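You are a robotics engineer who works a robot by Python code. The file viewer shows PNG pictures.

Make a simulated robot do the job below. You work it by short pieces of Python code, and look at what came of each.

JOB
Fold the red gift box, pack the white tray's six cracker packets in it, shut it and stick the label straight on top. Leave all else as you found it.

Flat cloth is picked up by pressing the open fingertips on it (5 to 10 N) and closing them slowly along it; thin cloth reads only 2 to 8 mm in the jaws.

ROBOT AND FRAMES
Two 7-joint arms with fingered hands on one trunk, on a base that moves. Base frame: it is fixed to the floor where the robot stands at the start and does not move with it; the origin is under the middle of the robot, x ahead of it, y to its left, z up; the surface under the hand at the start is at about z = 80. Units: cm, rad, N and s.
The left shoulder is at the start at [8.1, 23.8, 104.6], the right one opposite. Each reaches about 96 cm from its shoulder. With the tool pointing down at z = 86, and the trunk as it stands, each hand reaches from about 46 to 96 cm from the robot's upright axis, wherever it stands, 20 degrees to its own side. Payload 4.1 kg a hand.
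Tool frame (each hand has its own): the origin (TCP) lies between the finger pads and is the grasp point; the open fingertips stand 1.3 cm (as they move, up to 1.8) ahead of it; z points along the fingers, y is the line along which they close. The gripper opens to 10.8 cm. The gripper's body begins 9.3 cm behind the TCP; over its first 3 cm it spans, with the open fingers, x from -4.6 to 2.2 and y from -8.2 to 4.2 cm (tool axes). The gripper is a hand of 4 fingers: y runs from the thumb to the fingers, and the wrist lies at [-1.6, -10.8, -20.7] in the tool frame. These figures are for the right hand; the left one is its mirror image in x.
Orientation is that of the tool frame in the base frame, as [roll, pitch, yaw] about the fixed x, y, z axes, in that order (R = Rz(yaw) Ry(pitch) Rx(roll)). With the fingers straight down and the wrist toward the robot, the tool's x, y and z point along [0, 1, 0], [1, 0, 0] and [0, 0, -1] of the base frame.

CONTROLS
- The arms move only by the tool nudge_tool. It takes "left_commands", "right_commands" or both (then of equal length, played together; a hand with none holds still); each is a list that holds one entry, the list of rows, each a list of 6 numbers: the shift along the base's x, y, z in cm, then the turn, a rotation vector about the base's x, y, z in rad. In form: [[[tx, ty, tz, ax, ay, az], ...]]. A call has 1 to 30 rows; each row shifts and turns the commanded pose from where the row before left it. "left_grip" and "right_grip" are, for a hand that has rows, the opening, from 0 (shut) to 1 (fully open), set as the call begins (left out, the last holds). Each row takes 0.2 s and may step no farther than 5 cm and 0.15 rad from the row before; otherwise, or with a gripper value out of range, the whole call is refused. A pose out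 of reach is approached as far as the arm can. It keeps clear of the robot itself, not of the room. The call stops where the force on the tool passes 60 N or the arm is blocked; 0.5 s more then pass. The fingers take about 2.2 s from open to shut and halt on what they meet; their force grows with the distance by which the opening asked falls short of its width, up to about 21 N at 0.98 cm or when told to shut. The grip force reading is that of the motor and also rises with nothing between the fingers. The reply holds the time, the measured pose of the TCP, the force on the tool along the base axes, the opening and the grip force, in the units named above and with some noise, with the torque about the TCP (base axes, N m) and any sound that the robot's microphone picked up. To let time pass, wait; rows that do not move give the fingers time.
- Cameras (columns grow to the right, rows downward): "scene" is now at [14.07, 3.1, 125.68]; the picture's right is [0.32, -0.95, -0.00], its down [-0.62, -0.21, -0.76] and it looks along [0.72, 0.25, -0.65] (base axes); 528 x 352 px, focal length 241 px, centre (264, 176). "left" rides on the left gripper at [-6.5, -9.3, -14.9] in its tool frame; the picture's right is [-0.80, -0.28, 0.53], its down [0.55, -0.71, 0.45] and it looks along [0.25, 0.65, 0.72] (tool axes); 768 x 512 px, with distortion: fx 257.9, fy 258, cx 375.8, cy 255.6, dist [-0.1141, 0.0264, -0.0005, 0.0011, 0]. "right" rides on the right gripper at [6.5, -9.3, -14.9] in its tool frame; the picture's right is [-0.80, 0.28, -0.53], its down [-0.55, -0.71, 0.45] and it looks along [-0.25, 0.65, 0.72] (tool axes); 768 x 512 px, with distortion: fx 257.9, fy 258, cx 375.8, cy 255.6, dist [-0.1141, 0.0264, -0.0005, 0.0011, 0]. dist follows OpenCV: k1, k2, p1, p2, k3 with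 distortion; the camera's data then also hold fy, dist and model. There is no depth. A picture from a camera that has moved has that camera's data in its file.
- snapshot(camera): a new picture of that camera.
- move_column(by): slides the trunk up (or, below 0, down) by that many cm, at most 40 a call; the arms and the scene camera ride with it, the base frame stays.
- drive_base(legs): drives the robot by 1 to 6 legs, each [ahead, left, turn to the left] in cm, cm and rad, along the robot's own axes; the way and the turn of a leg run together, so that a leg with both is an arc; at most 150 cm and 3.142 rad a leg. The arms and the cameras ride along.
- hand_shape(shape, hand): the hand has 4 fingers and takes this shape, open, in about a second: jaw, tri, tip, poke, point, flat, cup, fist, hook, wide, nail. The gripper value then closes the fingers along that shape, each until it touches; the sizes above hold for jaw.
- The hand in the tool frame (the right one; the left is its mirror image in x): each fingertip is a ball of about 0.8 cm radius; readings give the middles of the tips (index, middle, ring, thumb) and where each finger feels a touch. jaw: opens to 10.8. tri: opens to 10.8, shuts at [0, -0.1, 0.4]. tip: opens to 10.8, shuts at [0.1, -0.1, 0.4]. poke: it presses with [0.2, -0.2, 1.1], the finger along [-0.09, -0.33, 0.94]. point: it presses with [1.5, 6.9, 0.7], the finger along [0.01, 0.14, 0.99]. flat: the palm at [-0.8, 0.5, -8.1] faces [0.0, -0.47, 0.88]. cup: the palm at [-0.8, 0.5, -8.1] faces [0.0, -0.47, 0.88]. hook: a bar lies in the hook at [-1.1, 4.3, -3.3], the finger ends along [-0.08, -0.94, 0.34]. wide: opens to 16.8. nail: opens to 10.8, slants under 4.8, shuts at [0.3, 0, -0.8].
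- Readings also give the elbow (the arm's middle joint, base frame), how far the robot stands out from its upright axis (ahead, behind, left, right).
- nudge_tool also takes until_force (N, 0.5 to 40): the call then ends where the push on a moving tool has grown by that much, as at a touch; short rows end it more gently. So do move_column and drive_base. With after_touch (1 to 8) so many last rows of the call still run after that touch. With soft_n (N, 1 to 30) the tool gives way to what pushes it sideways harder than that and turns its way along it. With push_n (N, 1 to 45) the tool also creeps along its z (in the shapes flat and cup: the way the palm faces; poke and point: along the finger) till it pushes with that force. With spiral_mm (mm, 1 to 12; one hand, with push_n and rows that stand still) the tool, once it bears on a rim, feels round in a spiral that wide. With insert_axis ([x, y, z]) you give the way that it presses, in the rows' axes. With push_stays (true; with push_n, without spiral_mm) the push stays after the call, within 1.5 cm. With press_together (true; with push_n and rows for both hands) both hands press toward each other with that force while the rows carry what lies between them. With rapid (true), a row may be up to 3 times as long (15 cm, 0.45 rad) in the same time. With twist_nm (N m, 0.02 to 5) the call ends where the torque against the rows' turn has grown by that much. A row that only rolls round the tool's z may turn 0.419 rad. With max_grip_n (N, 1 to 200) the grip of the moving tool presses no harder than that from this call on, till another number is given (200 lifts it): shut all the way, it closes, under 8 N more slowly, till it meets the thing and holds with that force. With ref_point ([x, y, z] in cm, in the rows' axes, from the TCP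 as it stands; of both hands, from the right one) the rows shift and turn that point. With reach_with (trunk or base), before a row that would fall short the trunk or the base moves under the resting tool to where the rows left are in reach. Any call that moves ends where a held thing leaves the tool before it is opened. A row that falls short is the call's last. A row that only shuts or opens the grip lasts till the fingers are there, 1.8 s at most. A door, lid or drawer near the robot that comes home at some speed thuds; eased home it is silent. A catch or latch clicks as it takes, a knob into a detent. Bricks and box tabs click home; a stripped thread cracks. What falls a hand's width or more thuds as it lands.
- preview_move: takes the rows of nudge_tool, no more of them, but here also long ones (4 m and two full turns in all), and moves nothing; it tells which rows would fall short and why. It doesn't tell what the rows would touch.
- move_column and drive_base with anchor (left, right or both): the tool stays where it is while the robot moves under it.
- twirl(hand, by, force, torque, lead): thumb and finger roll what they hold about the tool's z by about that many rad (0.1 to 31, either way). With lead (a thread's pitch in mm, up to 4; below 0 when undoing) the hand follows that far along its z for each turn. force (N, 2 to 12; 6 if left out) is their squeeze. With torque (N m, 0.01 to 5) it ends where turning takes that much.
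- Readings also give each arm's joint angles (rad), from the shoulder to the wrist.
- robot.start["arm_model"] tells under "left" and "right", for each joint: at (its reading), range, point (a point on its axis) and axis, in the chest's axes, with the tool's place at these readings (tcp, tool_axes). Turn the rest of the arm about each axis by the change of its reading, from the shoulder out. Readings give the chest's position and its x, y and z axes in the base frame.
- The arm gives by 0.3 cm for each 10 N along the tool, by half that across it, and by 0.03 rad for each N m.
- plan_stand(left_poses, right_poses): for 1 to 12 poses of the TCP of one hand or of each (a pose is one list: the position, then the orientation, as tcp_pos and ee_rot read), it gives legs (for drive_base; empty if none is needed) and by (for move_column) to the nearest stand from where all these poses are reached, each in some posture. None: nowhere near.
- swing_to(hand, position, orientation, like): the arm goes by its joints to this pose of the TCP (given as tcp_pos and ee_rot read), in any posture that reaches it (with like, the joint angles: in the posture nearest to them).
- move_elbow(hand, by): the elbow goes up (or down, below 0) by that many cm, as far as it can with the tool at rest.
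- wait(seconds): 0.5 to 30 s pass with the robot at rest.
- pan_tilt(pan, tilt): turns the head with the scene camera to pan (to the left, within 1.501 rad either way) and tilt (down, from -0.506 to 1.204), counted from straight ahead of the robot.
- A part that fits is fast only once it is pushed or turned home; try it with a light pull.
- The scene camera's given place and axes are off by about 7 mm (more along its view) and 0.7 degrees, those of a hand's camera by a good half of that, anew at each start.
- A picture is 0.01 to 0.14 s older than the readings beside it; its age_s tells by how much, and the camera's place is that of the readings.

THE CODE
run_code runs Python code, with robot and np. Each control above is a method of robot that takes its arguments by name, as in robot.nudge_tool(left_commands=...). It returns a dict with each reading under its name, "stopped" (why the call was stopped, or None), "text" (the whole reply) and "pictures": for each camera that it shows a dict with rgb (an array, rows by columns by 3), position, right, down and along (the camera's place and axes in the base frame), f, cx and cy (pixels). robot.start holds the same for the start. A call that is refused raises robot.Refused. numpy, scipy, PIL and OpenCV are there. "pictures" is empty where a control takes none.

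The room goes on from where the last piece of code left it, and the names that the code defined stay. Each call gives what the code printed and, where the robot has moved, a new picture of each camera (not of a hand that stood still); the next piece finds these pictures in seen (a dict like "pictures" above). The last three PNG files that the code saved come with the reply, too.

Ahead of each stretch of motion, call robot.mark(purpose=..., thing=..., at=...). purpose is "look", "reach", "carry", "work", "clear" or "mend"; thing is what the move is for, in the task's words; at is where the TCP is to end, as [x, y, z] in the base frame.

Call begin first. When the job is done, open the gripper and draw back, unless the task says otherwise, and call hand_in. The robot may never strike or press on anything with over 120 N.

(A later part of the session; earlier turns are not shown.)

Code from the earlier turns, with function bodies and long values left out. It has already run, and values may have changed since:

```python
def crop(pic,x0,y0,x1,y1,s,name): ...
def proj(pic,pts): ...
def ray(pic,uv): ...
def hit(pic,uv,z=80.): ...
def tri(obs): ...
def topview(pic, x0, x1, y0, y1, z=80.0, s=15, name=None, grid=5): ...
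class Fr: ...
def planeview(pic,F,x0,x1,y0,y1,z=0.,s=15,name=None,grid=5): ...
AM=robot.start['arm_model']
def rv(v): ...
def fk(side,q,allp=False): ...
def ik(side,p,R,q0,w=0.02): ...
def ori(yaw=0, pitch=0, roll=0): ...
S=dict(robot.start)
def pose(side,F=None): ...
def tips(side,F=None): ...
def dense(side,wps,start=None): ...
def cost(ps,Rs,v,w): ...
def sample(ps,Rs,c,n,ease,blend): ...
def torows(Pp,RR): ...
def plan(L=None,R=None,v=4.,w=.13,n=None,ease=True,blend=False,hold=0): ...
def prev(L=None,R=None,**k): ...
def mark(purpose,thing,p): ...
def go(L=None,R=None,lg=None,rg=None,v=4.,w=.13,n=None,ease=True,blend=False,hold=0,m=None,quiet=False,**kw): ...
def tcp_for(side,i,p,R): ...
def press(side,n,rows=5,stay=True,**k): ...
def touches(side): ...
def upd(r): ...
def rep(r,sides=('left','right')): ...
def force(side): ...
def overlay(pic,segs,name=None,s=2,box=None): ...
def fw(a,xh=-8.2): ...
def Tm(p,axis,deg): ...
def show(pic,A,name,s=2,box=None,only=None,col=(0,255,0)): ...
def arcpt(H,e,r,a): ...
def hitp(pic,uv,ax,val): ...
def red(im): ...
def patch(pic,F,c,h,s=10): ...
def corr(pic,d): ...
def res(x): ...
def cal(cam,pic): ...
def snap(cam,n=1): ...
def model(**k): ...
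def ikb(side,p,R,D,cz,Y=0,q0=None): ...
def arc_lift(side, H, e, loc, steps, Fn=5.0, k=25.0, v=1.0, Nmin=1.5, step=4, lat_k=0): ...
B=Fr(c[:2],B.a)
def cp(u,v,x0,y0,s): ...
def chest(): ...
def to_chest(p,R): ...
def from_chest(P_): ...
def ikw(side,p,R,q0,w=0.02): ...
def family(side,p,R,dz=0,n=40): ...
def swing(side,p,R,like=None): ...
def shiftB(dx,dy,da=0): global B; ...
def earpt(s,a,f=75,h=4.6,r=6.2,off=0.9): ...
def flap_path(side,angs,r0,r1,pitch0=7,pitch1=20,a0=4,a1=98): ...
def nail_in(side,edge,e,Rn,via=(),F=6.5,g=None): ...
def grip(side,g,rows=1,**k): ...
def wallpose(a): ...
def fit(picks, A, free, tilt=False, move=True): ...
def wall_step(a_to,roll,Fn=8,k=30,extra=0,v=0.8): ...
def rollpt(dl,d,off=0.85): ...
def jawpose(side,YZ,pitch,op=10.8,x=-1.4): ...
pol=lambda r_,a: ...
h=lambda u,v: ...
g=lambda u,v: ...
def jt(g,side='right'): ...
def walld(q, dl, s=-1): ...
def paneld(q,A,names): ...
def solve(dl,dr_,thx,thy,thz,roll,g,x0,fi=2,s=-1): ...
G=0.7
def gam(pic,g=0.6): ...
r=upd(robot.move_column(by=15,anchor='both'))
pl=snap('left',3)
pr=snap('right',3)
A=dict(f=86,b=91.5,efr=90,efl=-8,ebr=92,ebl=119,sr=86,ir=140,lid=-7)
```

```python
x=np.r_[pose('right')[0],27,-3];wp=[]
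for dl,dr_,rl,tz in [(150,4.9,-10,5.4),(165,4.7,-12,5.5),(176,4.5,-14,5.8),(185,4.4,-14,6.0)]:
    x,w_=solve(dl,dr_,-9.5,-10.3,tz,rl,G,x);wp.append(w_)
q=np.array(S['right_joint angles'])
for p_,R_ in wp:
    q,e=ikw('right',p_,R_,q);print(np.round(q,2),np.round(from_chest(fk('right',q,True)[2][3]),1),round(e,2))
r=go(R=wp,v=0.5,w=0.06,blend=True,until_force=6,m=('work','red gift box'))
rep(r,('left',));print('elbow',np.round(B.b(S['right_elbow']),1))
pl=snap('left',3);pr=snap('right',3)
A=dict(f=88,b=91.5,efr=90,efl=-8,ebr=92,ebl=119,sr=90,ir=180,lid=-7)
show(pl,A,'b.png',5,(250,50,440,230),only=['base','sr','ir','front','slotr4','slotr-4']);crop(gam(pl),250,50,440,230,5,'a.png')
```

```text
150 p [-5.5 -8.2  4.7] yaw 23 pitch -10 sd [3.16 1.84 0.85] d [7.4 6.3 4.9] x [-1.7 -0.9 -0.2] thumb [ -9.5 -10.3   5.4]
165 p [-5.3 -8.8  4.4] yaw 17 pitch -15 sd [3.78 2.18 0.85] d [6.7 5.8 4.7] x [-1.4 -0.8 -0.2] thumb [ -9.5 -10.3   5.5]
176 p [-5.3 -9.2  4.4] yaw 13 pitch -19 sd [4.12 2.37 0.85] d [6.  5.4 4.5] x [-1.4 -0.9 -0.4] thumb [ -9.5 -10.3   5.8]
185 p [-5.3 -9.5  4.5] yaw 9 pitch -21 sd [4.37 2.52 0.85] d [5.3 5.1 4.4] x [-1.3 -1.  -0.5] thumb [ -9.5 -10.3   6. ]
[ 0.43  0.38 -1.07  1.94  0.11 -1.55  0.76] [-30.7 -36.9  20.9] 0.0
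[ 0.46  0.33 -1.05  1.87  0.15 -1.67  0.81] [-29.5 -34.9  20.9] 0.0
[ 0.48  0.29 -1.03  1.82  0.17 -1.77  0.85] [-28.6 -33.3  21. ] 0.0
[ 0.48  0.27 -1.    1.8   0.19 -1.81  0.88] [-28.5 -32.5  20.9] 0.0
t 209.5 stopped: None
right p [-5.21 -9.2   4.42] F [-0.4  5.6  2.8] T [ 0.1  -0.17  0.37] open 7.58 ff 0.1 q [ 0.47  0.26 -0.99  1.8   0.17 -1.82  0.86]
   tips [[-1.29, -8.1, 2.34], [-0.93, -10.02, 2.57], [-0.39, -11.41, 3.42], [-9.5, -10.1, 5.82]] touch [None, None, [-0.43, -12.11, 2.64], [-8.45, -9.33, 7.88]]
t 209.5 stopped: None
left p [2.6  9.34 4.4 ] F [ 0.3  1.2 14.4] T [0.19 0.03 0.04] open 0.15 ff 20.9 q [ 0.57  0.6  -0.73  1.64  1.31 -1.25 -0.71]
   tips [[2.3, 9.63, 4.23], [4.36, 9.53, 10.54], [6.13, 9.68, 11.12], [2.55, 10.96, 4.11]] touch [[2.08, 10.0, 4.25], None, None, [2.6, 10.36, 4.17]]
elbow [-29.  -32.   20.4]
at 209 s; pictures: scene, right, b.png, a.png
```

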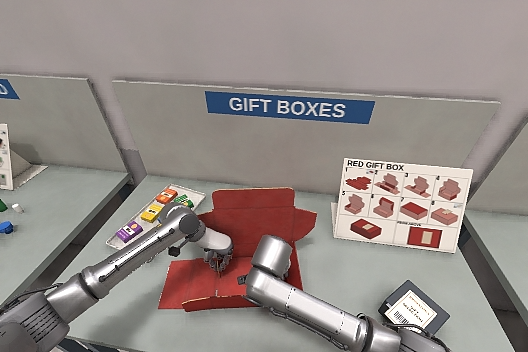

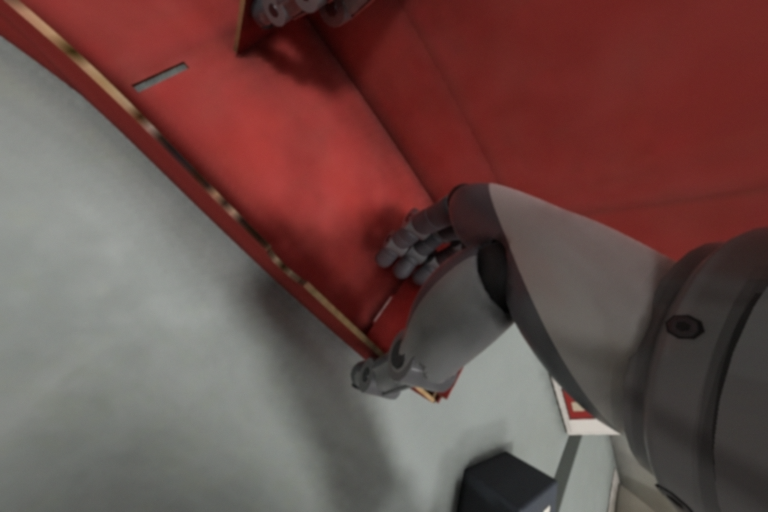

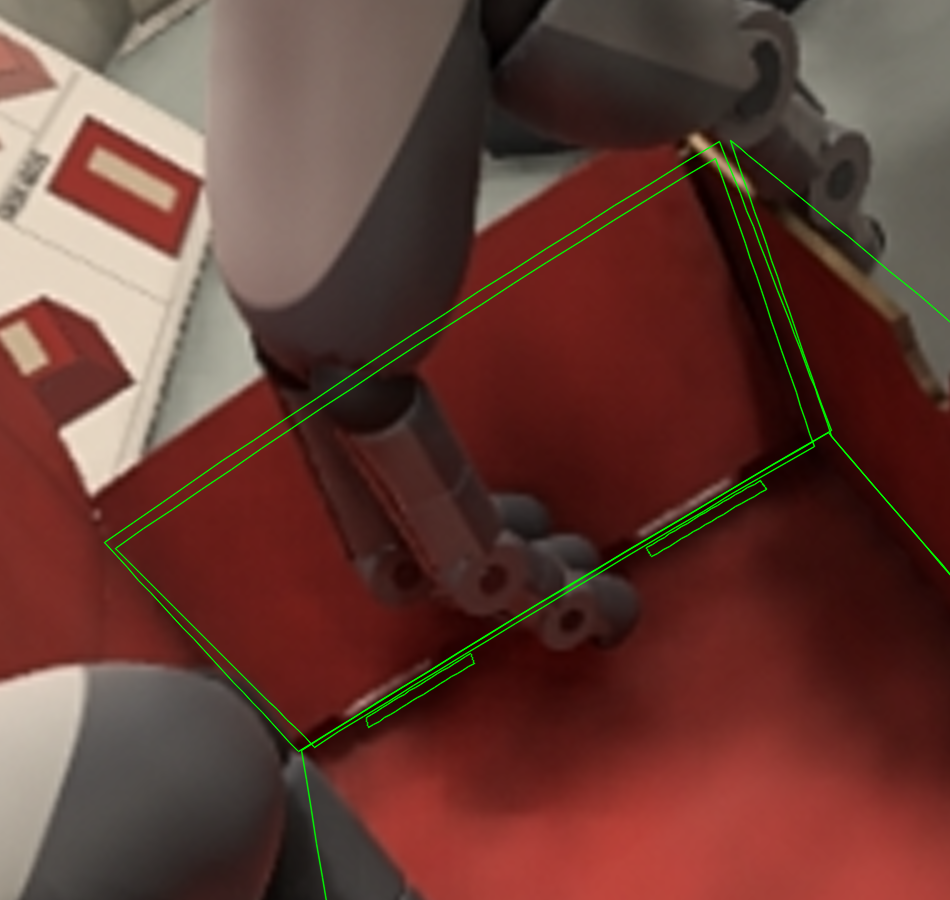

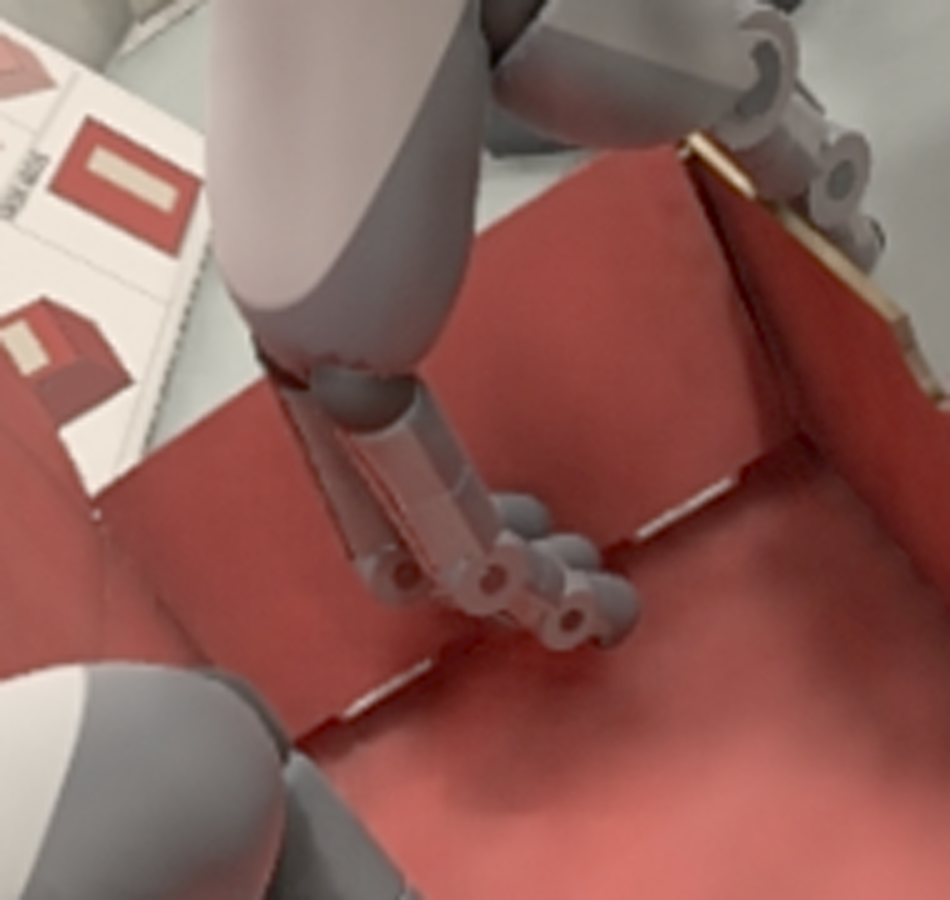

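```python
ps=snap('scene',3)
crop(gam(pl,.8),230,30,560,400,3,'b.png');crop(gam(pr,.8),100,0,500,420,2,'a.png');crop(ps,140,170,330,330,5,'c.png')
```

```text
at 209 s; pictures: b.png, a.png, c.png
```

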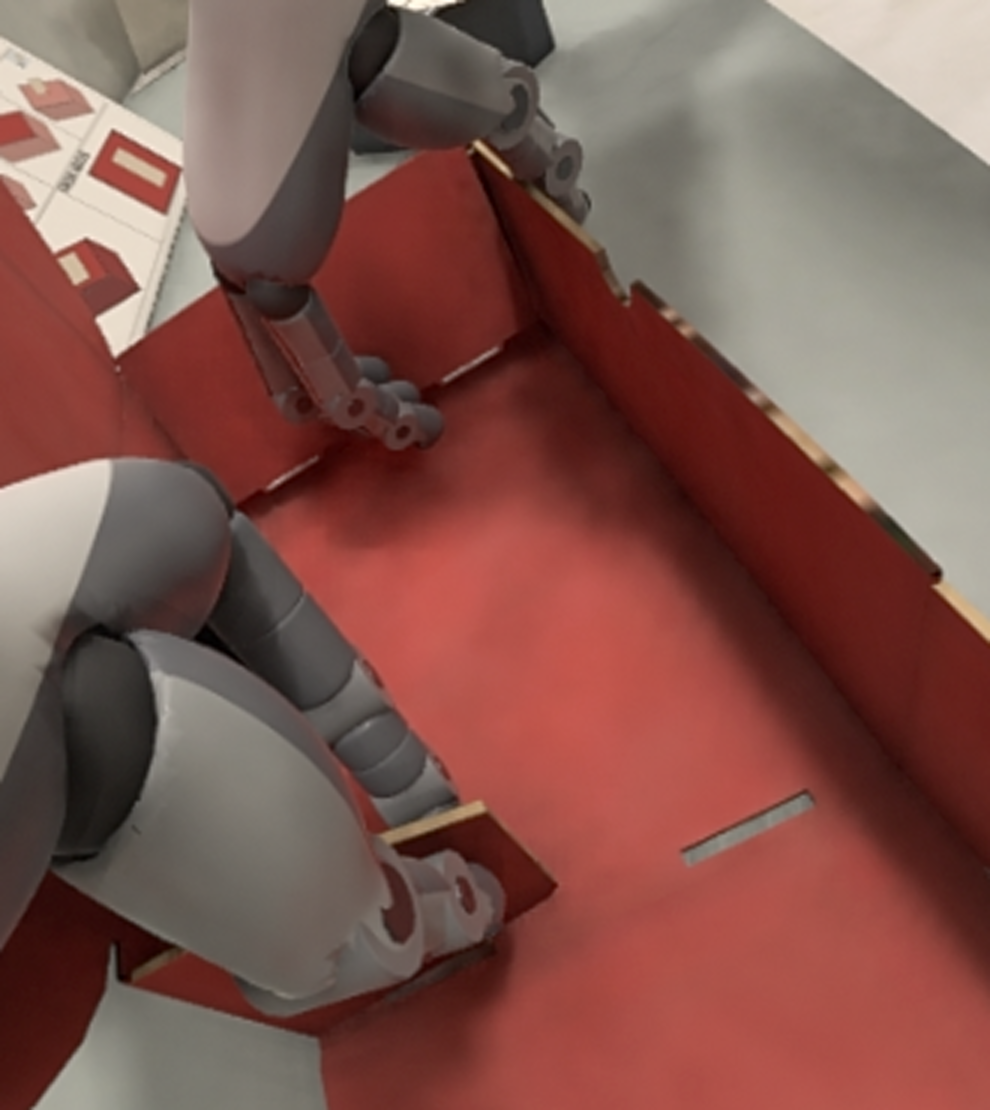

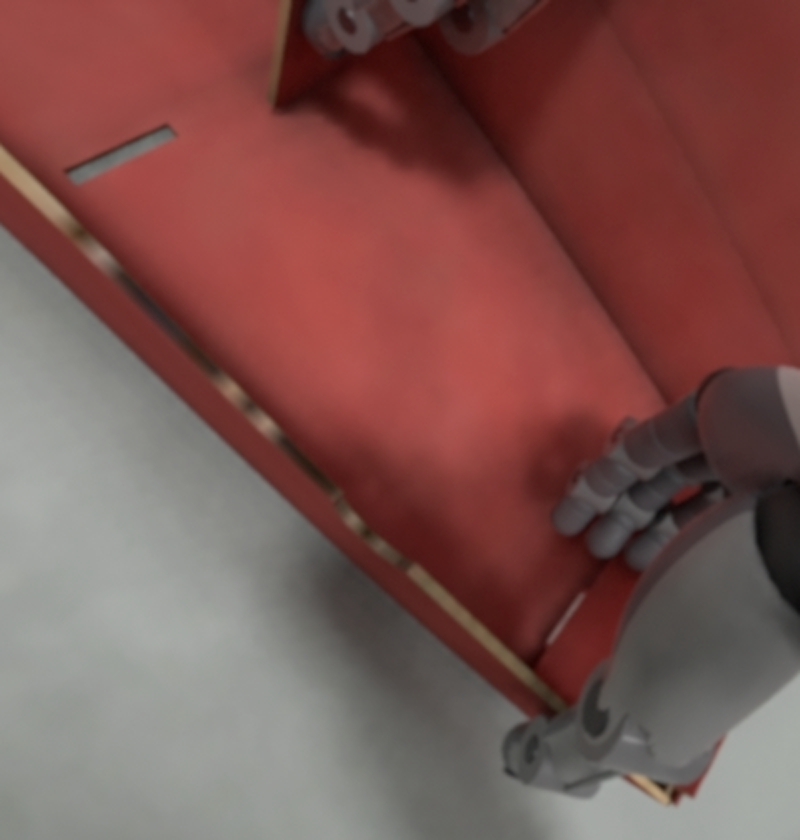

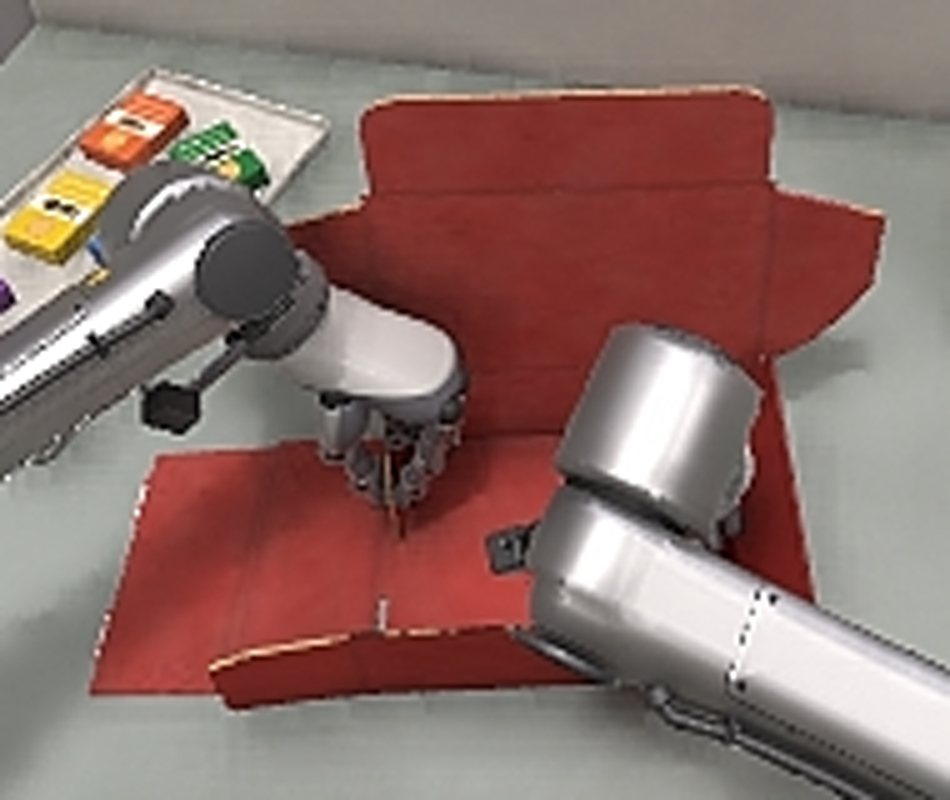

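```python
pk=[(pr,cp(121,155,100,0,2),'slotl-4','c'),(pr,cp(668,803,100,0,2),'front',1),(pr,cp(409,565,100,0,2),'front',2),
(pl,cp(748,828,230,30,3),'slotl-4','c'),(pl,cp(440,977,230,30,3),'slotl4','c'),(pl,cp(601,252,230,30,3),'front',2),(pl,cp(637,284,230,30,3),'front',4),(pl,cp(937,577,230,30,3),'front',5),(pl,cp(475,142,230,30,3),'front',1),(pl,cp(121,372,230,30,3),'back',1),
(ps,cp(91,692,140,170,5),'il',1),(ps,cp(157,457,140,170,5),'il',2)]
A=dict(f=91,b=91.5,efr=90,efl=-8,ebr=92,ebl=105,sr=90,ir=170,lid=-7)
x=fit(pk,A,['f','b'])
shiftB(x[0],x[1],np.degrees(x[2]));A['f']=x[6];A['b']=x[7]
print(np.round(tips('right'),2),touches('right'))
print('front tab inner end',tri([(pl,cp(637,539,250,50,5)),(pr,cp(583,593,100,0,2))]))
print(B.b(tri([(pl,cp(637,539,250,50,5)),(pr,cp(583,593,100,0,2))])[0]),B.b(tri([(pl,cp(736,479,250,50,5)),(pr,cp(549,643,100,0,2))])[0]))
print('top back',hitp(pl,cp(96,497,250,50,5),0,8.12))
show(pl,A,'b.png',5,(250,50,440,230),only=['base','sr','ir','front','slotr4','slotr-4']);show(pr,A,'a.png',5,(330,250,490,420),only=['base','sr','ir','front','slotr4','slotr-4'])
```

```text
shift [ 0.33 -1.67] turn -0.42 z -0.00 tilt [-0. -0.] {'f': np.float64(88.7), 'b': np.float64(89.8)}
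[[-0.1, -1.3], [0.3, -0.1], [-0.2, -1.1], [0.6, 0.7], [-0.4, -1.9], [-0.2, -1.6], [-1.0, -2.1], [0.0, -1.1], [0.5, -1.5], [0.0, 0.1], [-0.5, 0.3], [-0.1, -0.2]]
[[-1.58 -6.44  2.34]
 [-1.21 -8.35  2.57]
 [-0.65 -9.74  3.42]
 [-9.77 -8.5   5.82]] [None, None, [-0.69, -10.44, 2.64], [-8.72, -7.72, 7.88]]
front tab inner end (array([74.6974622 ,  8.9239286 , 81.12273303]), [array([0.1, 0. ]), array([ 0.1, -0. ])])
[ -2.91889246 -10.05605386   1.12273303] [-5.74629575 -9.94292303  1.29711146]
top back [  8.12       -12.84983627   8.47153075]
at 209 s; pictures: b.png, a.png
```

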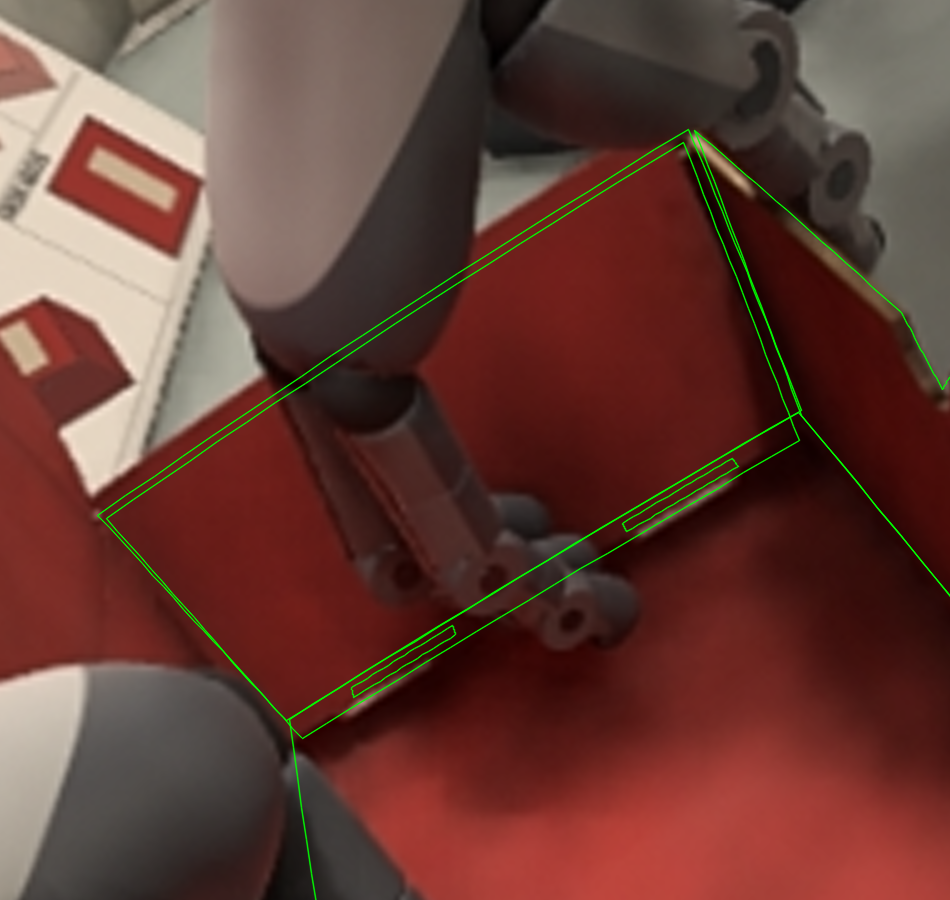

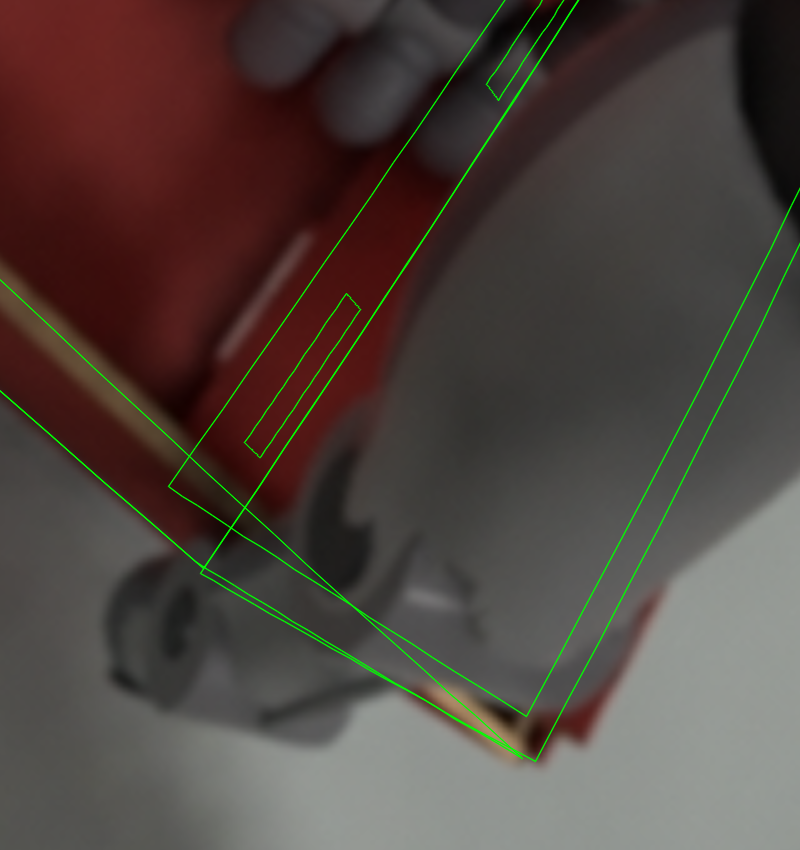

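```python
def walld2(q,dl,top=(0.1,8.65),s=-1):
    a=np.radians(dl);YZ=np.c_[13.05-s*q[:,1],q[:,2]]-np.array(top)
    return YZ@np.array([-np.cos(a),np.sin(a)]),YZ@np.array([np.sin(a),np.cos(a)])
print(walld2(tips('right')[:3],158.4))
A=dict(f=88.7,b=90,efr=90,efl=-8,ebr=92,ebl=105,sr=90,ir=160,lid=-7)
wp=[];q=np.array(S['right_joint angles'])
for yaw,pt,rl,xr,dl in [(14,-12,-11,-1.1,153),(24,-4,-8,-1.5,151),(37,0,-5,-1.6,151),(50,2,-2,-1.4,151),(63,3,0,-0.9,152),(77,4,0,-0.3,153),(90,4,0,0.3,155)]:
    R_=ori(yaw,pt,rl);p=np.array([xr,-9.5,3.9])-R_@jt(G)[2];T=jt(G)@R_.T+p;sd,d=walld2(T[:3],dl)
    p=p+[0,(0.85-sd.min())/-np.cos(np.radians(dl)),0];T=jt(G)@R_.T+p;sd,d=walld2(T[:3],dl);wp.append((p,R_))
    q,e=ikw('right',p,R_,q)
    print(yaw,np.round(p,1),'sd',np.round(sd,2),'d',np.round(d,1),'thumb',np.round(T[3],1),'clear %.2f'%paneld(T[3],A,['front','efr','sr']),'link %.2f'%paneld(T[3]+R_@[0,-1,-3.5],A,['front','efr','sr']),np.round(q,2),np.round(from_chest(fk('right',q,True)[2][3]),0))
prev(R=wp);wpD=wp
```

```text
(array([3.73327637, 2.03686251, 1.05697168]), array([8.26611216, 7.34550195, 6.04243131]))
14 [-6.2 -7.8  4.3] sd [3.41 1.96 0.85] d [8.3 7.1 5.8] thumb [-10.4  -9.2   5.1] clear 1.95 link 2.38 [ 0.4   0.34 -1.04  1.91  0.06 -1.64  0.84] [-32. -34.  20.]
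24 [-6.8 -8.6  3.8] sd [3.26 1.91 0.85] d [8.3 7.2 5.9] thumb [-10.8 -10.9   4. ] clear 2.33 link 3.14 [ 0.33  0.47 -1.07  2.    0.02 -1.38  0.76] [-35. -39.  21.]
37 [-6.9 -9.9  3.7] sd [3.01 1.81 0.85] d [7.9 7.1 5.9] thumb [-10.3 -13.    3.5] clear 1.80 link 2.78 [ 0.33  0.62 -1.08  2.05  0.15 -1.11  0.61] [-35. -44.  23.]
50 [ -6.5 -11.1   3.6] sd [2.63 1.64 0.85] d [7.5 6.9 5.9] thumb [ -9.  -14.8   3.3] clear 1.86 link 2.91 [ 0.41  0.75 -1.11  2.04  0.39 -0.87  0.42] [-33. -48.  27.]
63 [ -5.5 -12.3   3.7] sd [2.11 1.4  0.85] d [7.  6.6 5.8] thumb [ -7.1 -16.5   3.2] clear 3.45 link 4.51 [ 0.55  0.85 -1.21  1.99  0.72 -0.68  0.14] [-29. -50.  32.]
77 [ -4.1 -13.4   3.6] sd [1.37 1.05 0.85] d [6.5 6.3 5.8] thumb [ -4.6 -17.9   3. ] clear 4.85 link 6.06 [ 0.71  0.9  -1.29  1.91  1.16 -0.59 -0.32] [-26. -50.  36.]
90 [ -2.5 -14.1   3.6] sd [0.85 0.92 1.06] d [6.1 6.1 5.7] thumb [ -2.  -18.6   3. ] clear 5.60 link 6.84 [ 0.77  0.85 -1.22  1.78  1.54 -0.74 -0.8 ] [-23. -49.  36.]
14 rows: every row is in reach
right fingertips at the last pose, as now bent (base frame): [[74.2, 8.8, 83.4], [76.0, 9.5, 83.3], [77.6, 10.1, 83.8], [78.4, 0.6, 82.9]]
at 209 s; pictures: scene
```

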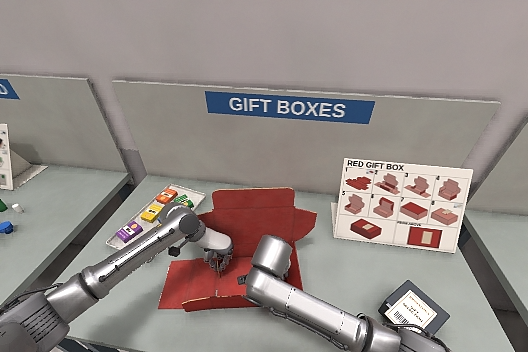

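```python
r=go(R=wpD,v=2,w=0.12,blend=True,until_force=8,m=('work','red gift box'))
rep(r,('left',));print('elbow',np.round(B.b(S['right_elbow']),1))
pl=snap('left',3);pr=snap('right',3)
show(pl,A,'b.png',4,(230,30,480,260),only=['base','sr','ir','front','slotr4','slotr-4']);show(pr,A,'a.png',2,(150,100,600,500),only=['base','sr','ir','front','back'])
```

```text
t 213.9 stopped: None
right p [ -2.68 -14.41   3.47] F [0.3 3.1 1. ] T [ 0.02 -0.01  0.06] open 7.67 ff 0.1 q [ 0.92  0.9  -1.46  1.8   1.63 -0.55 -0.78]
   tips [[-3.55, -9.78, 3.4], [-1.56, -9.81, 3.41], [0.14, -9.95, 3.69], [-2.2, -18.93, 2.9]] touch [[-3.55, -10.31, 3.11], [-1.68, -10.32, 3.13], [0.15, -10.58, 3.47], None]
t 213.9 stopped: None
left p [ 2.2  10.8   4.42] F [ 0.7  2.  14.1] T [ 0.16 -0.    0.09] open 0.17 ff 21.0 q [ 0.57  0.6  -0.73  1.63  1.31 -1.25 -0.72]
   tips [[1.9, 11.09, 4.25], [3.97, 11.0, 10.56], [5.74, 11.15, 11.14], [2.14, 12.42, 4.14]] touch [[1.78, 11.51, 4.29], None, None, [2.21, 11.85, 4.19]]
elbow [-20.6 -49.   41. ]
at 214 s; pictures: scene, right, b.png, a.png
```

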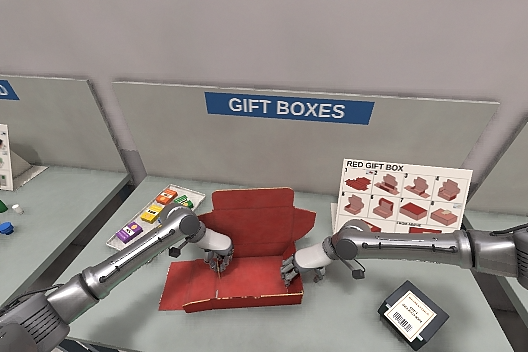

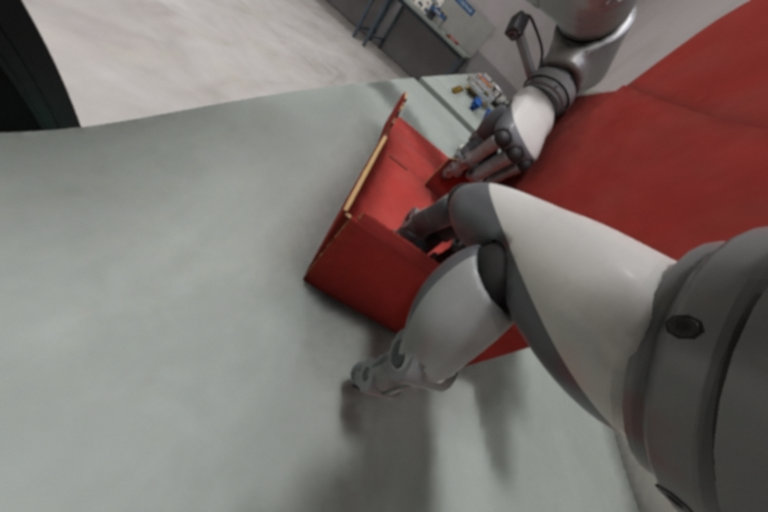

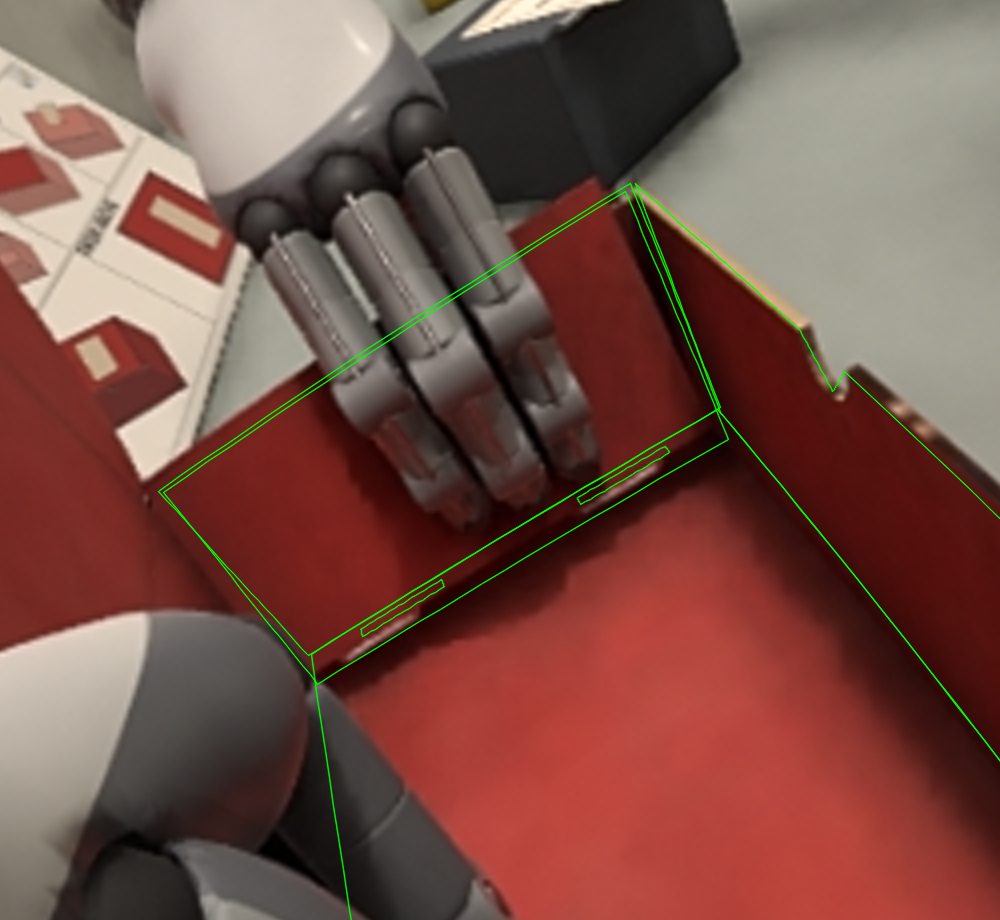

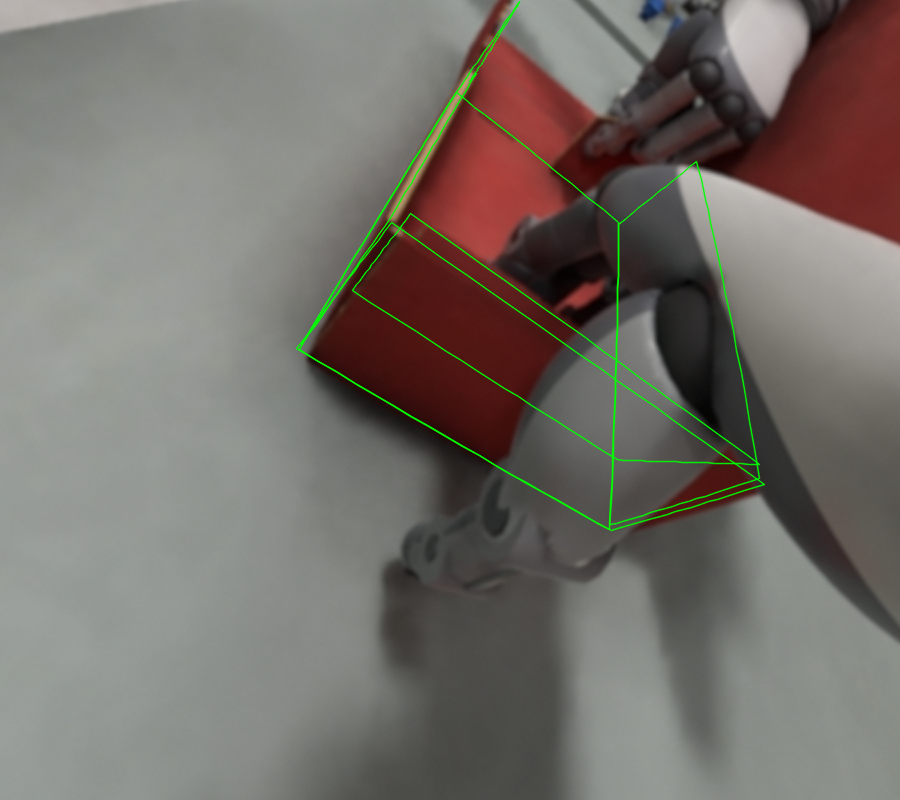

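```python
p,R=pose('right');R_=ori(90.5,0,0)
p1=np.array([p[0]+0.5,-12.2,4.1]);p2=np.array([p[0]+0.6,-12.8,4.2])
rows=torows(*sample(np.array([p,p1,p2]),[R,R_,R_],np.array([5.,3.]),8,False,False))+[[0.]*6]*3
mark('work','red gift box',p2)
r=upd(robot.nudge_tool(right_commands=[rows],right_grip=0.0));rep(r)
pl=snap('left',3);pr=snap('right',3);ps=snap('scene',3)
A['ir']=180;A['f']=86
show(pl,A,'b.png',4,(230,30,480,260),only=['base','sr','ir','front','slotr4','slotr-4']);crop(gam(pr),280,170,460,350,5,'a.png');crop(gam(ps),260,230,340,320,9,'c.png')
```

```text
t 216.6 stopped: None
left p [ 2.2  10.8   4.42] F [ 0.3  0.8 13.6] T [ 0.15 -0.01  0.06] open 0.12 ff 20.9 q [ 0.57  0.6  -0.73  1.63  1.31 -1.25 -0.72]
   tips [[1.9, 11.08, 4.25], [3.96, 10.99, 10.56], [5.73, 11.14, 11.14], [2.14, 12.41, 4.14]] touch [[1.9, 11.46, 4.26], None, None, [2.24, 11.78, 4.11]]
right p [ -1.96 -12.79   4.24] F [-0.   1.5  0.5] T [0.01 0.03 0.02] open 6.4 ff 4.7 q [ 0.98  0.86 -1.5   1.81  1.52 -0.6  -0.64]
   tips [[-2.95, -7.94, 3.84], [-1.03, -7.98, 3.89], [0.64, -8.21, 4.21], [-1.79, -15.58, 3.93]] touch [[-2.82, -8.55, 3.31], [-1.04, -8.45, 3.49], None, None]
at 217 s; pictures: scene, right, b.png, a.png, c.png
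```

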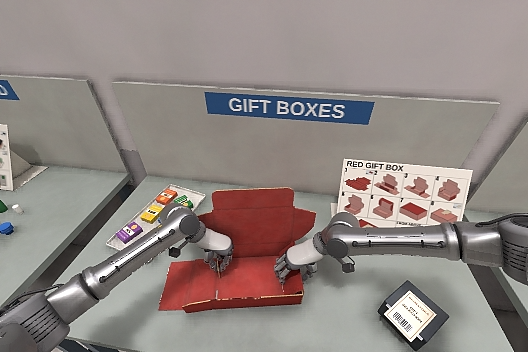

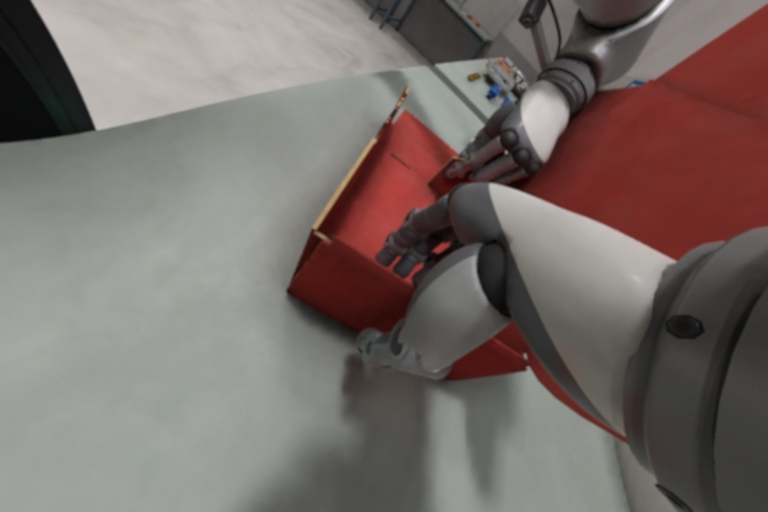

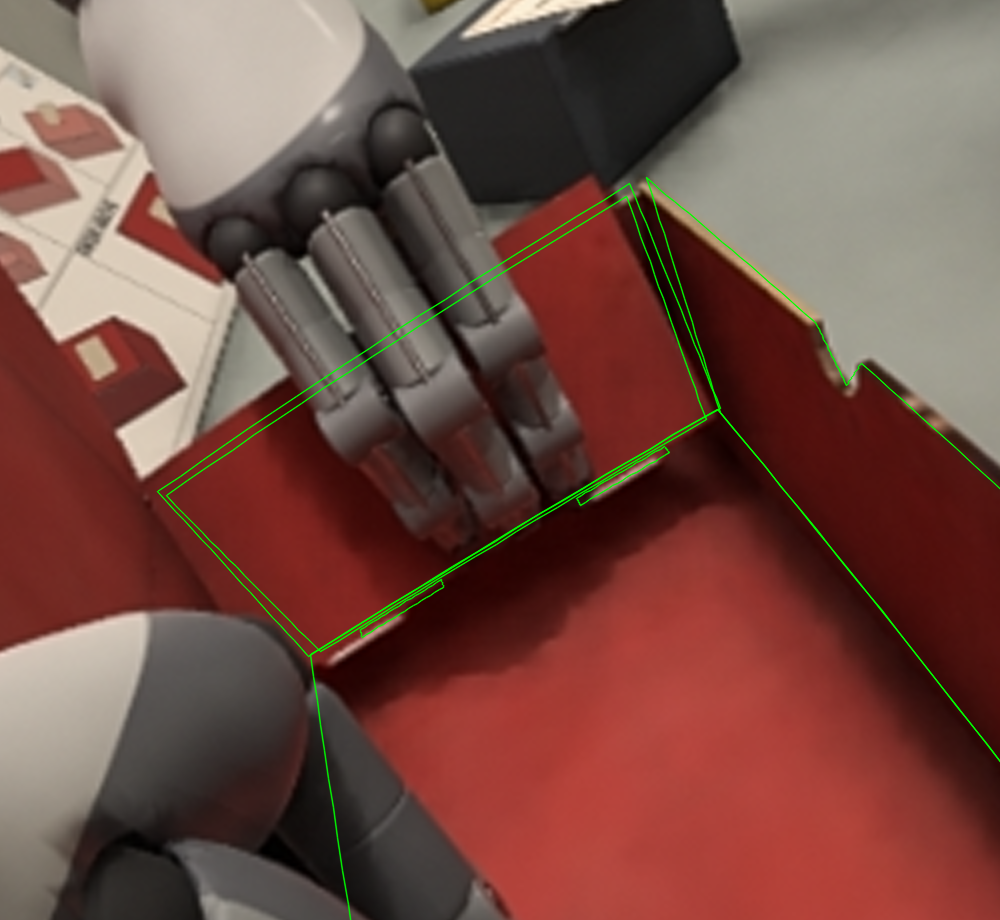

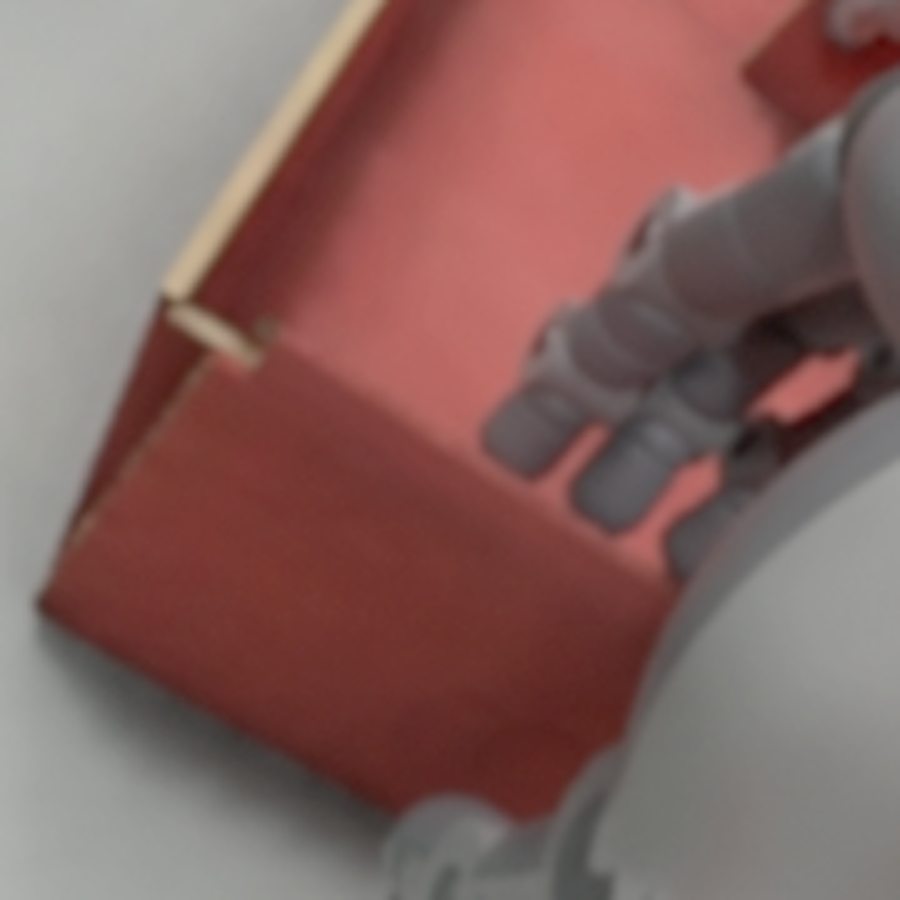

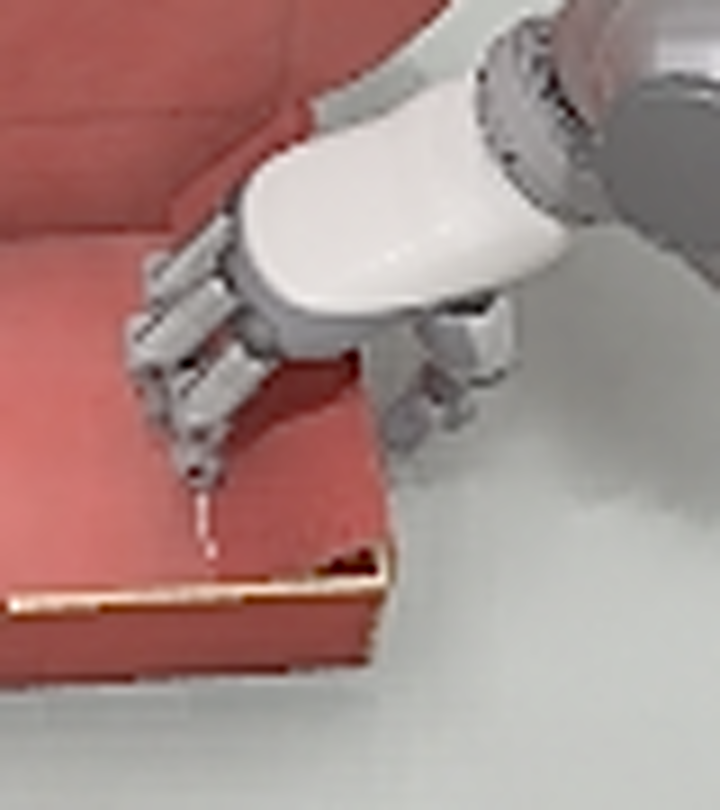

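```python
r=upd(robot.wait(seconds=1.0));rep(r,('right',));print(S['right_fingertips'])
```

```text
t 220.1 stopped: None
right p [ -1.87 -12.69   4.37] F [-0.3  4.1 -0.3] T [ 0.02 -0.01  0.01] open 4.46 ff 4.9 q [ 0.98  0.86 -1.5   1.81  1.52 -0.6  -0.63]
   tips [[-2.79, -8.98, 3.98], [-0.93, -8.84, 3.98], [0.83, -8.75, 4.34], [-1.85, -14.28, 4.14]] touch [[-2.84, -9.49, 3.6], [-0.96, -9.46, 3.55], None, None]
[[0.88, 3.72, 0.38], [-0.98, 3.84, 0.37], [-2.74, 3.91, 0.0], [0.0, -1.59, 0.24]]
at 220 s; pictures: scene, right
```

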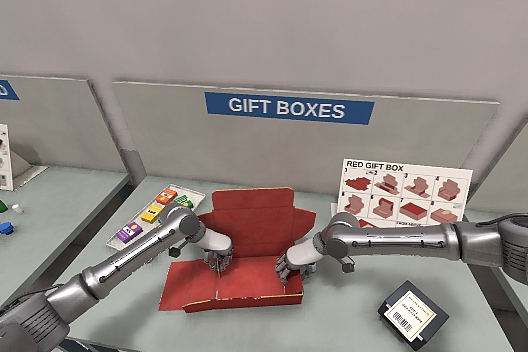

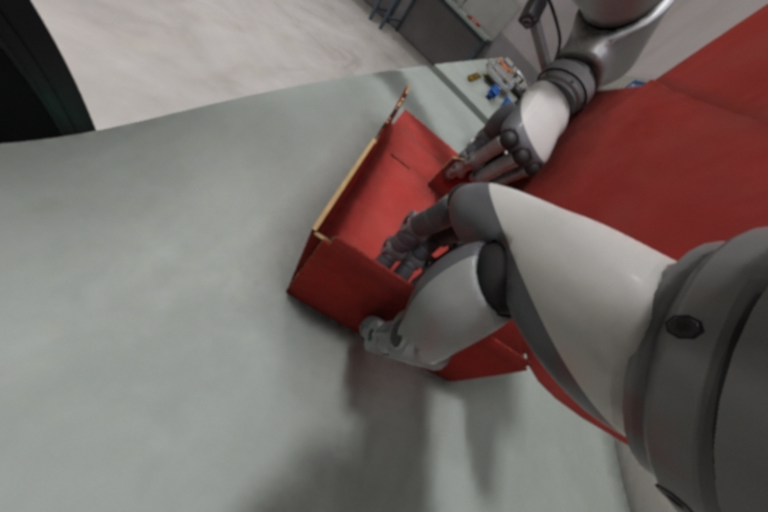

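```python
r=upd(robot.wait(seconds=2.0));rep(r,('right',));print(S['right_fingertips'])
pl=snap('left',3);pr=snap('right',3);ps=snap('scene',3)
show(pl,A,'b.png',4,(230,30,480,260),only=['base','sr','ir','front','slotr4','slotr-4']);crop(gam(pr),280,170,460,350,5,'a.png');crop(gam(ps),260,230,340,320,9,'c.png')
```

```text
t 222.4 stopped: None
right p [ -1.87 -12.67   4.36] F [1.4 3.1 0.1] T [0.03 0.02 0.03] open 4.22 ff 5.1 q [ 0.98  0.86 -1.5   1.81  1.52 -0.6  -0.63]
   tips [[-2.77, -9.17, 4.0], [-0.91, -9.06, 3.9], [0.78, -9.24, 4.2], [-1.81, -14.07, 4.14]] touch [[-2.71, -9.69, 3.64], [-0.97, -9.66, 3.63], [0.82, -9.84, 3.92], [-1.86, -13.33, 4.16]]
[[0.86, 3.51, 0.35], [-1.0, 3.6, 0.44], [-2.69, 3.4, 0.13], [-0.05, -1.4, 0.23]]
at 222 s; pictures: scene, b.png, a.png, c.png
```

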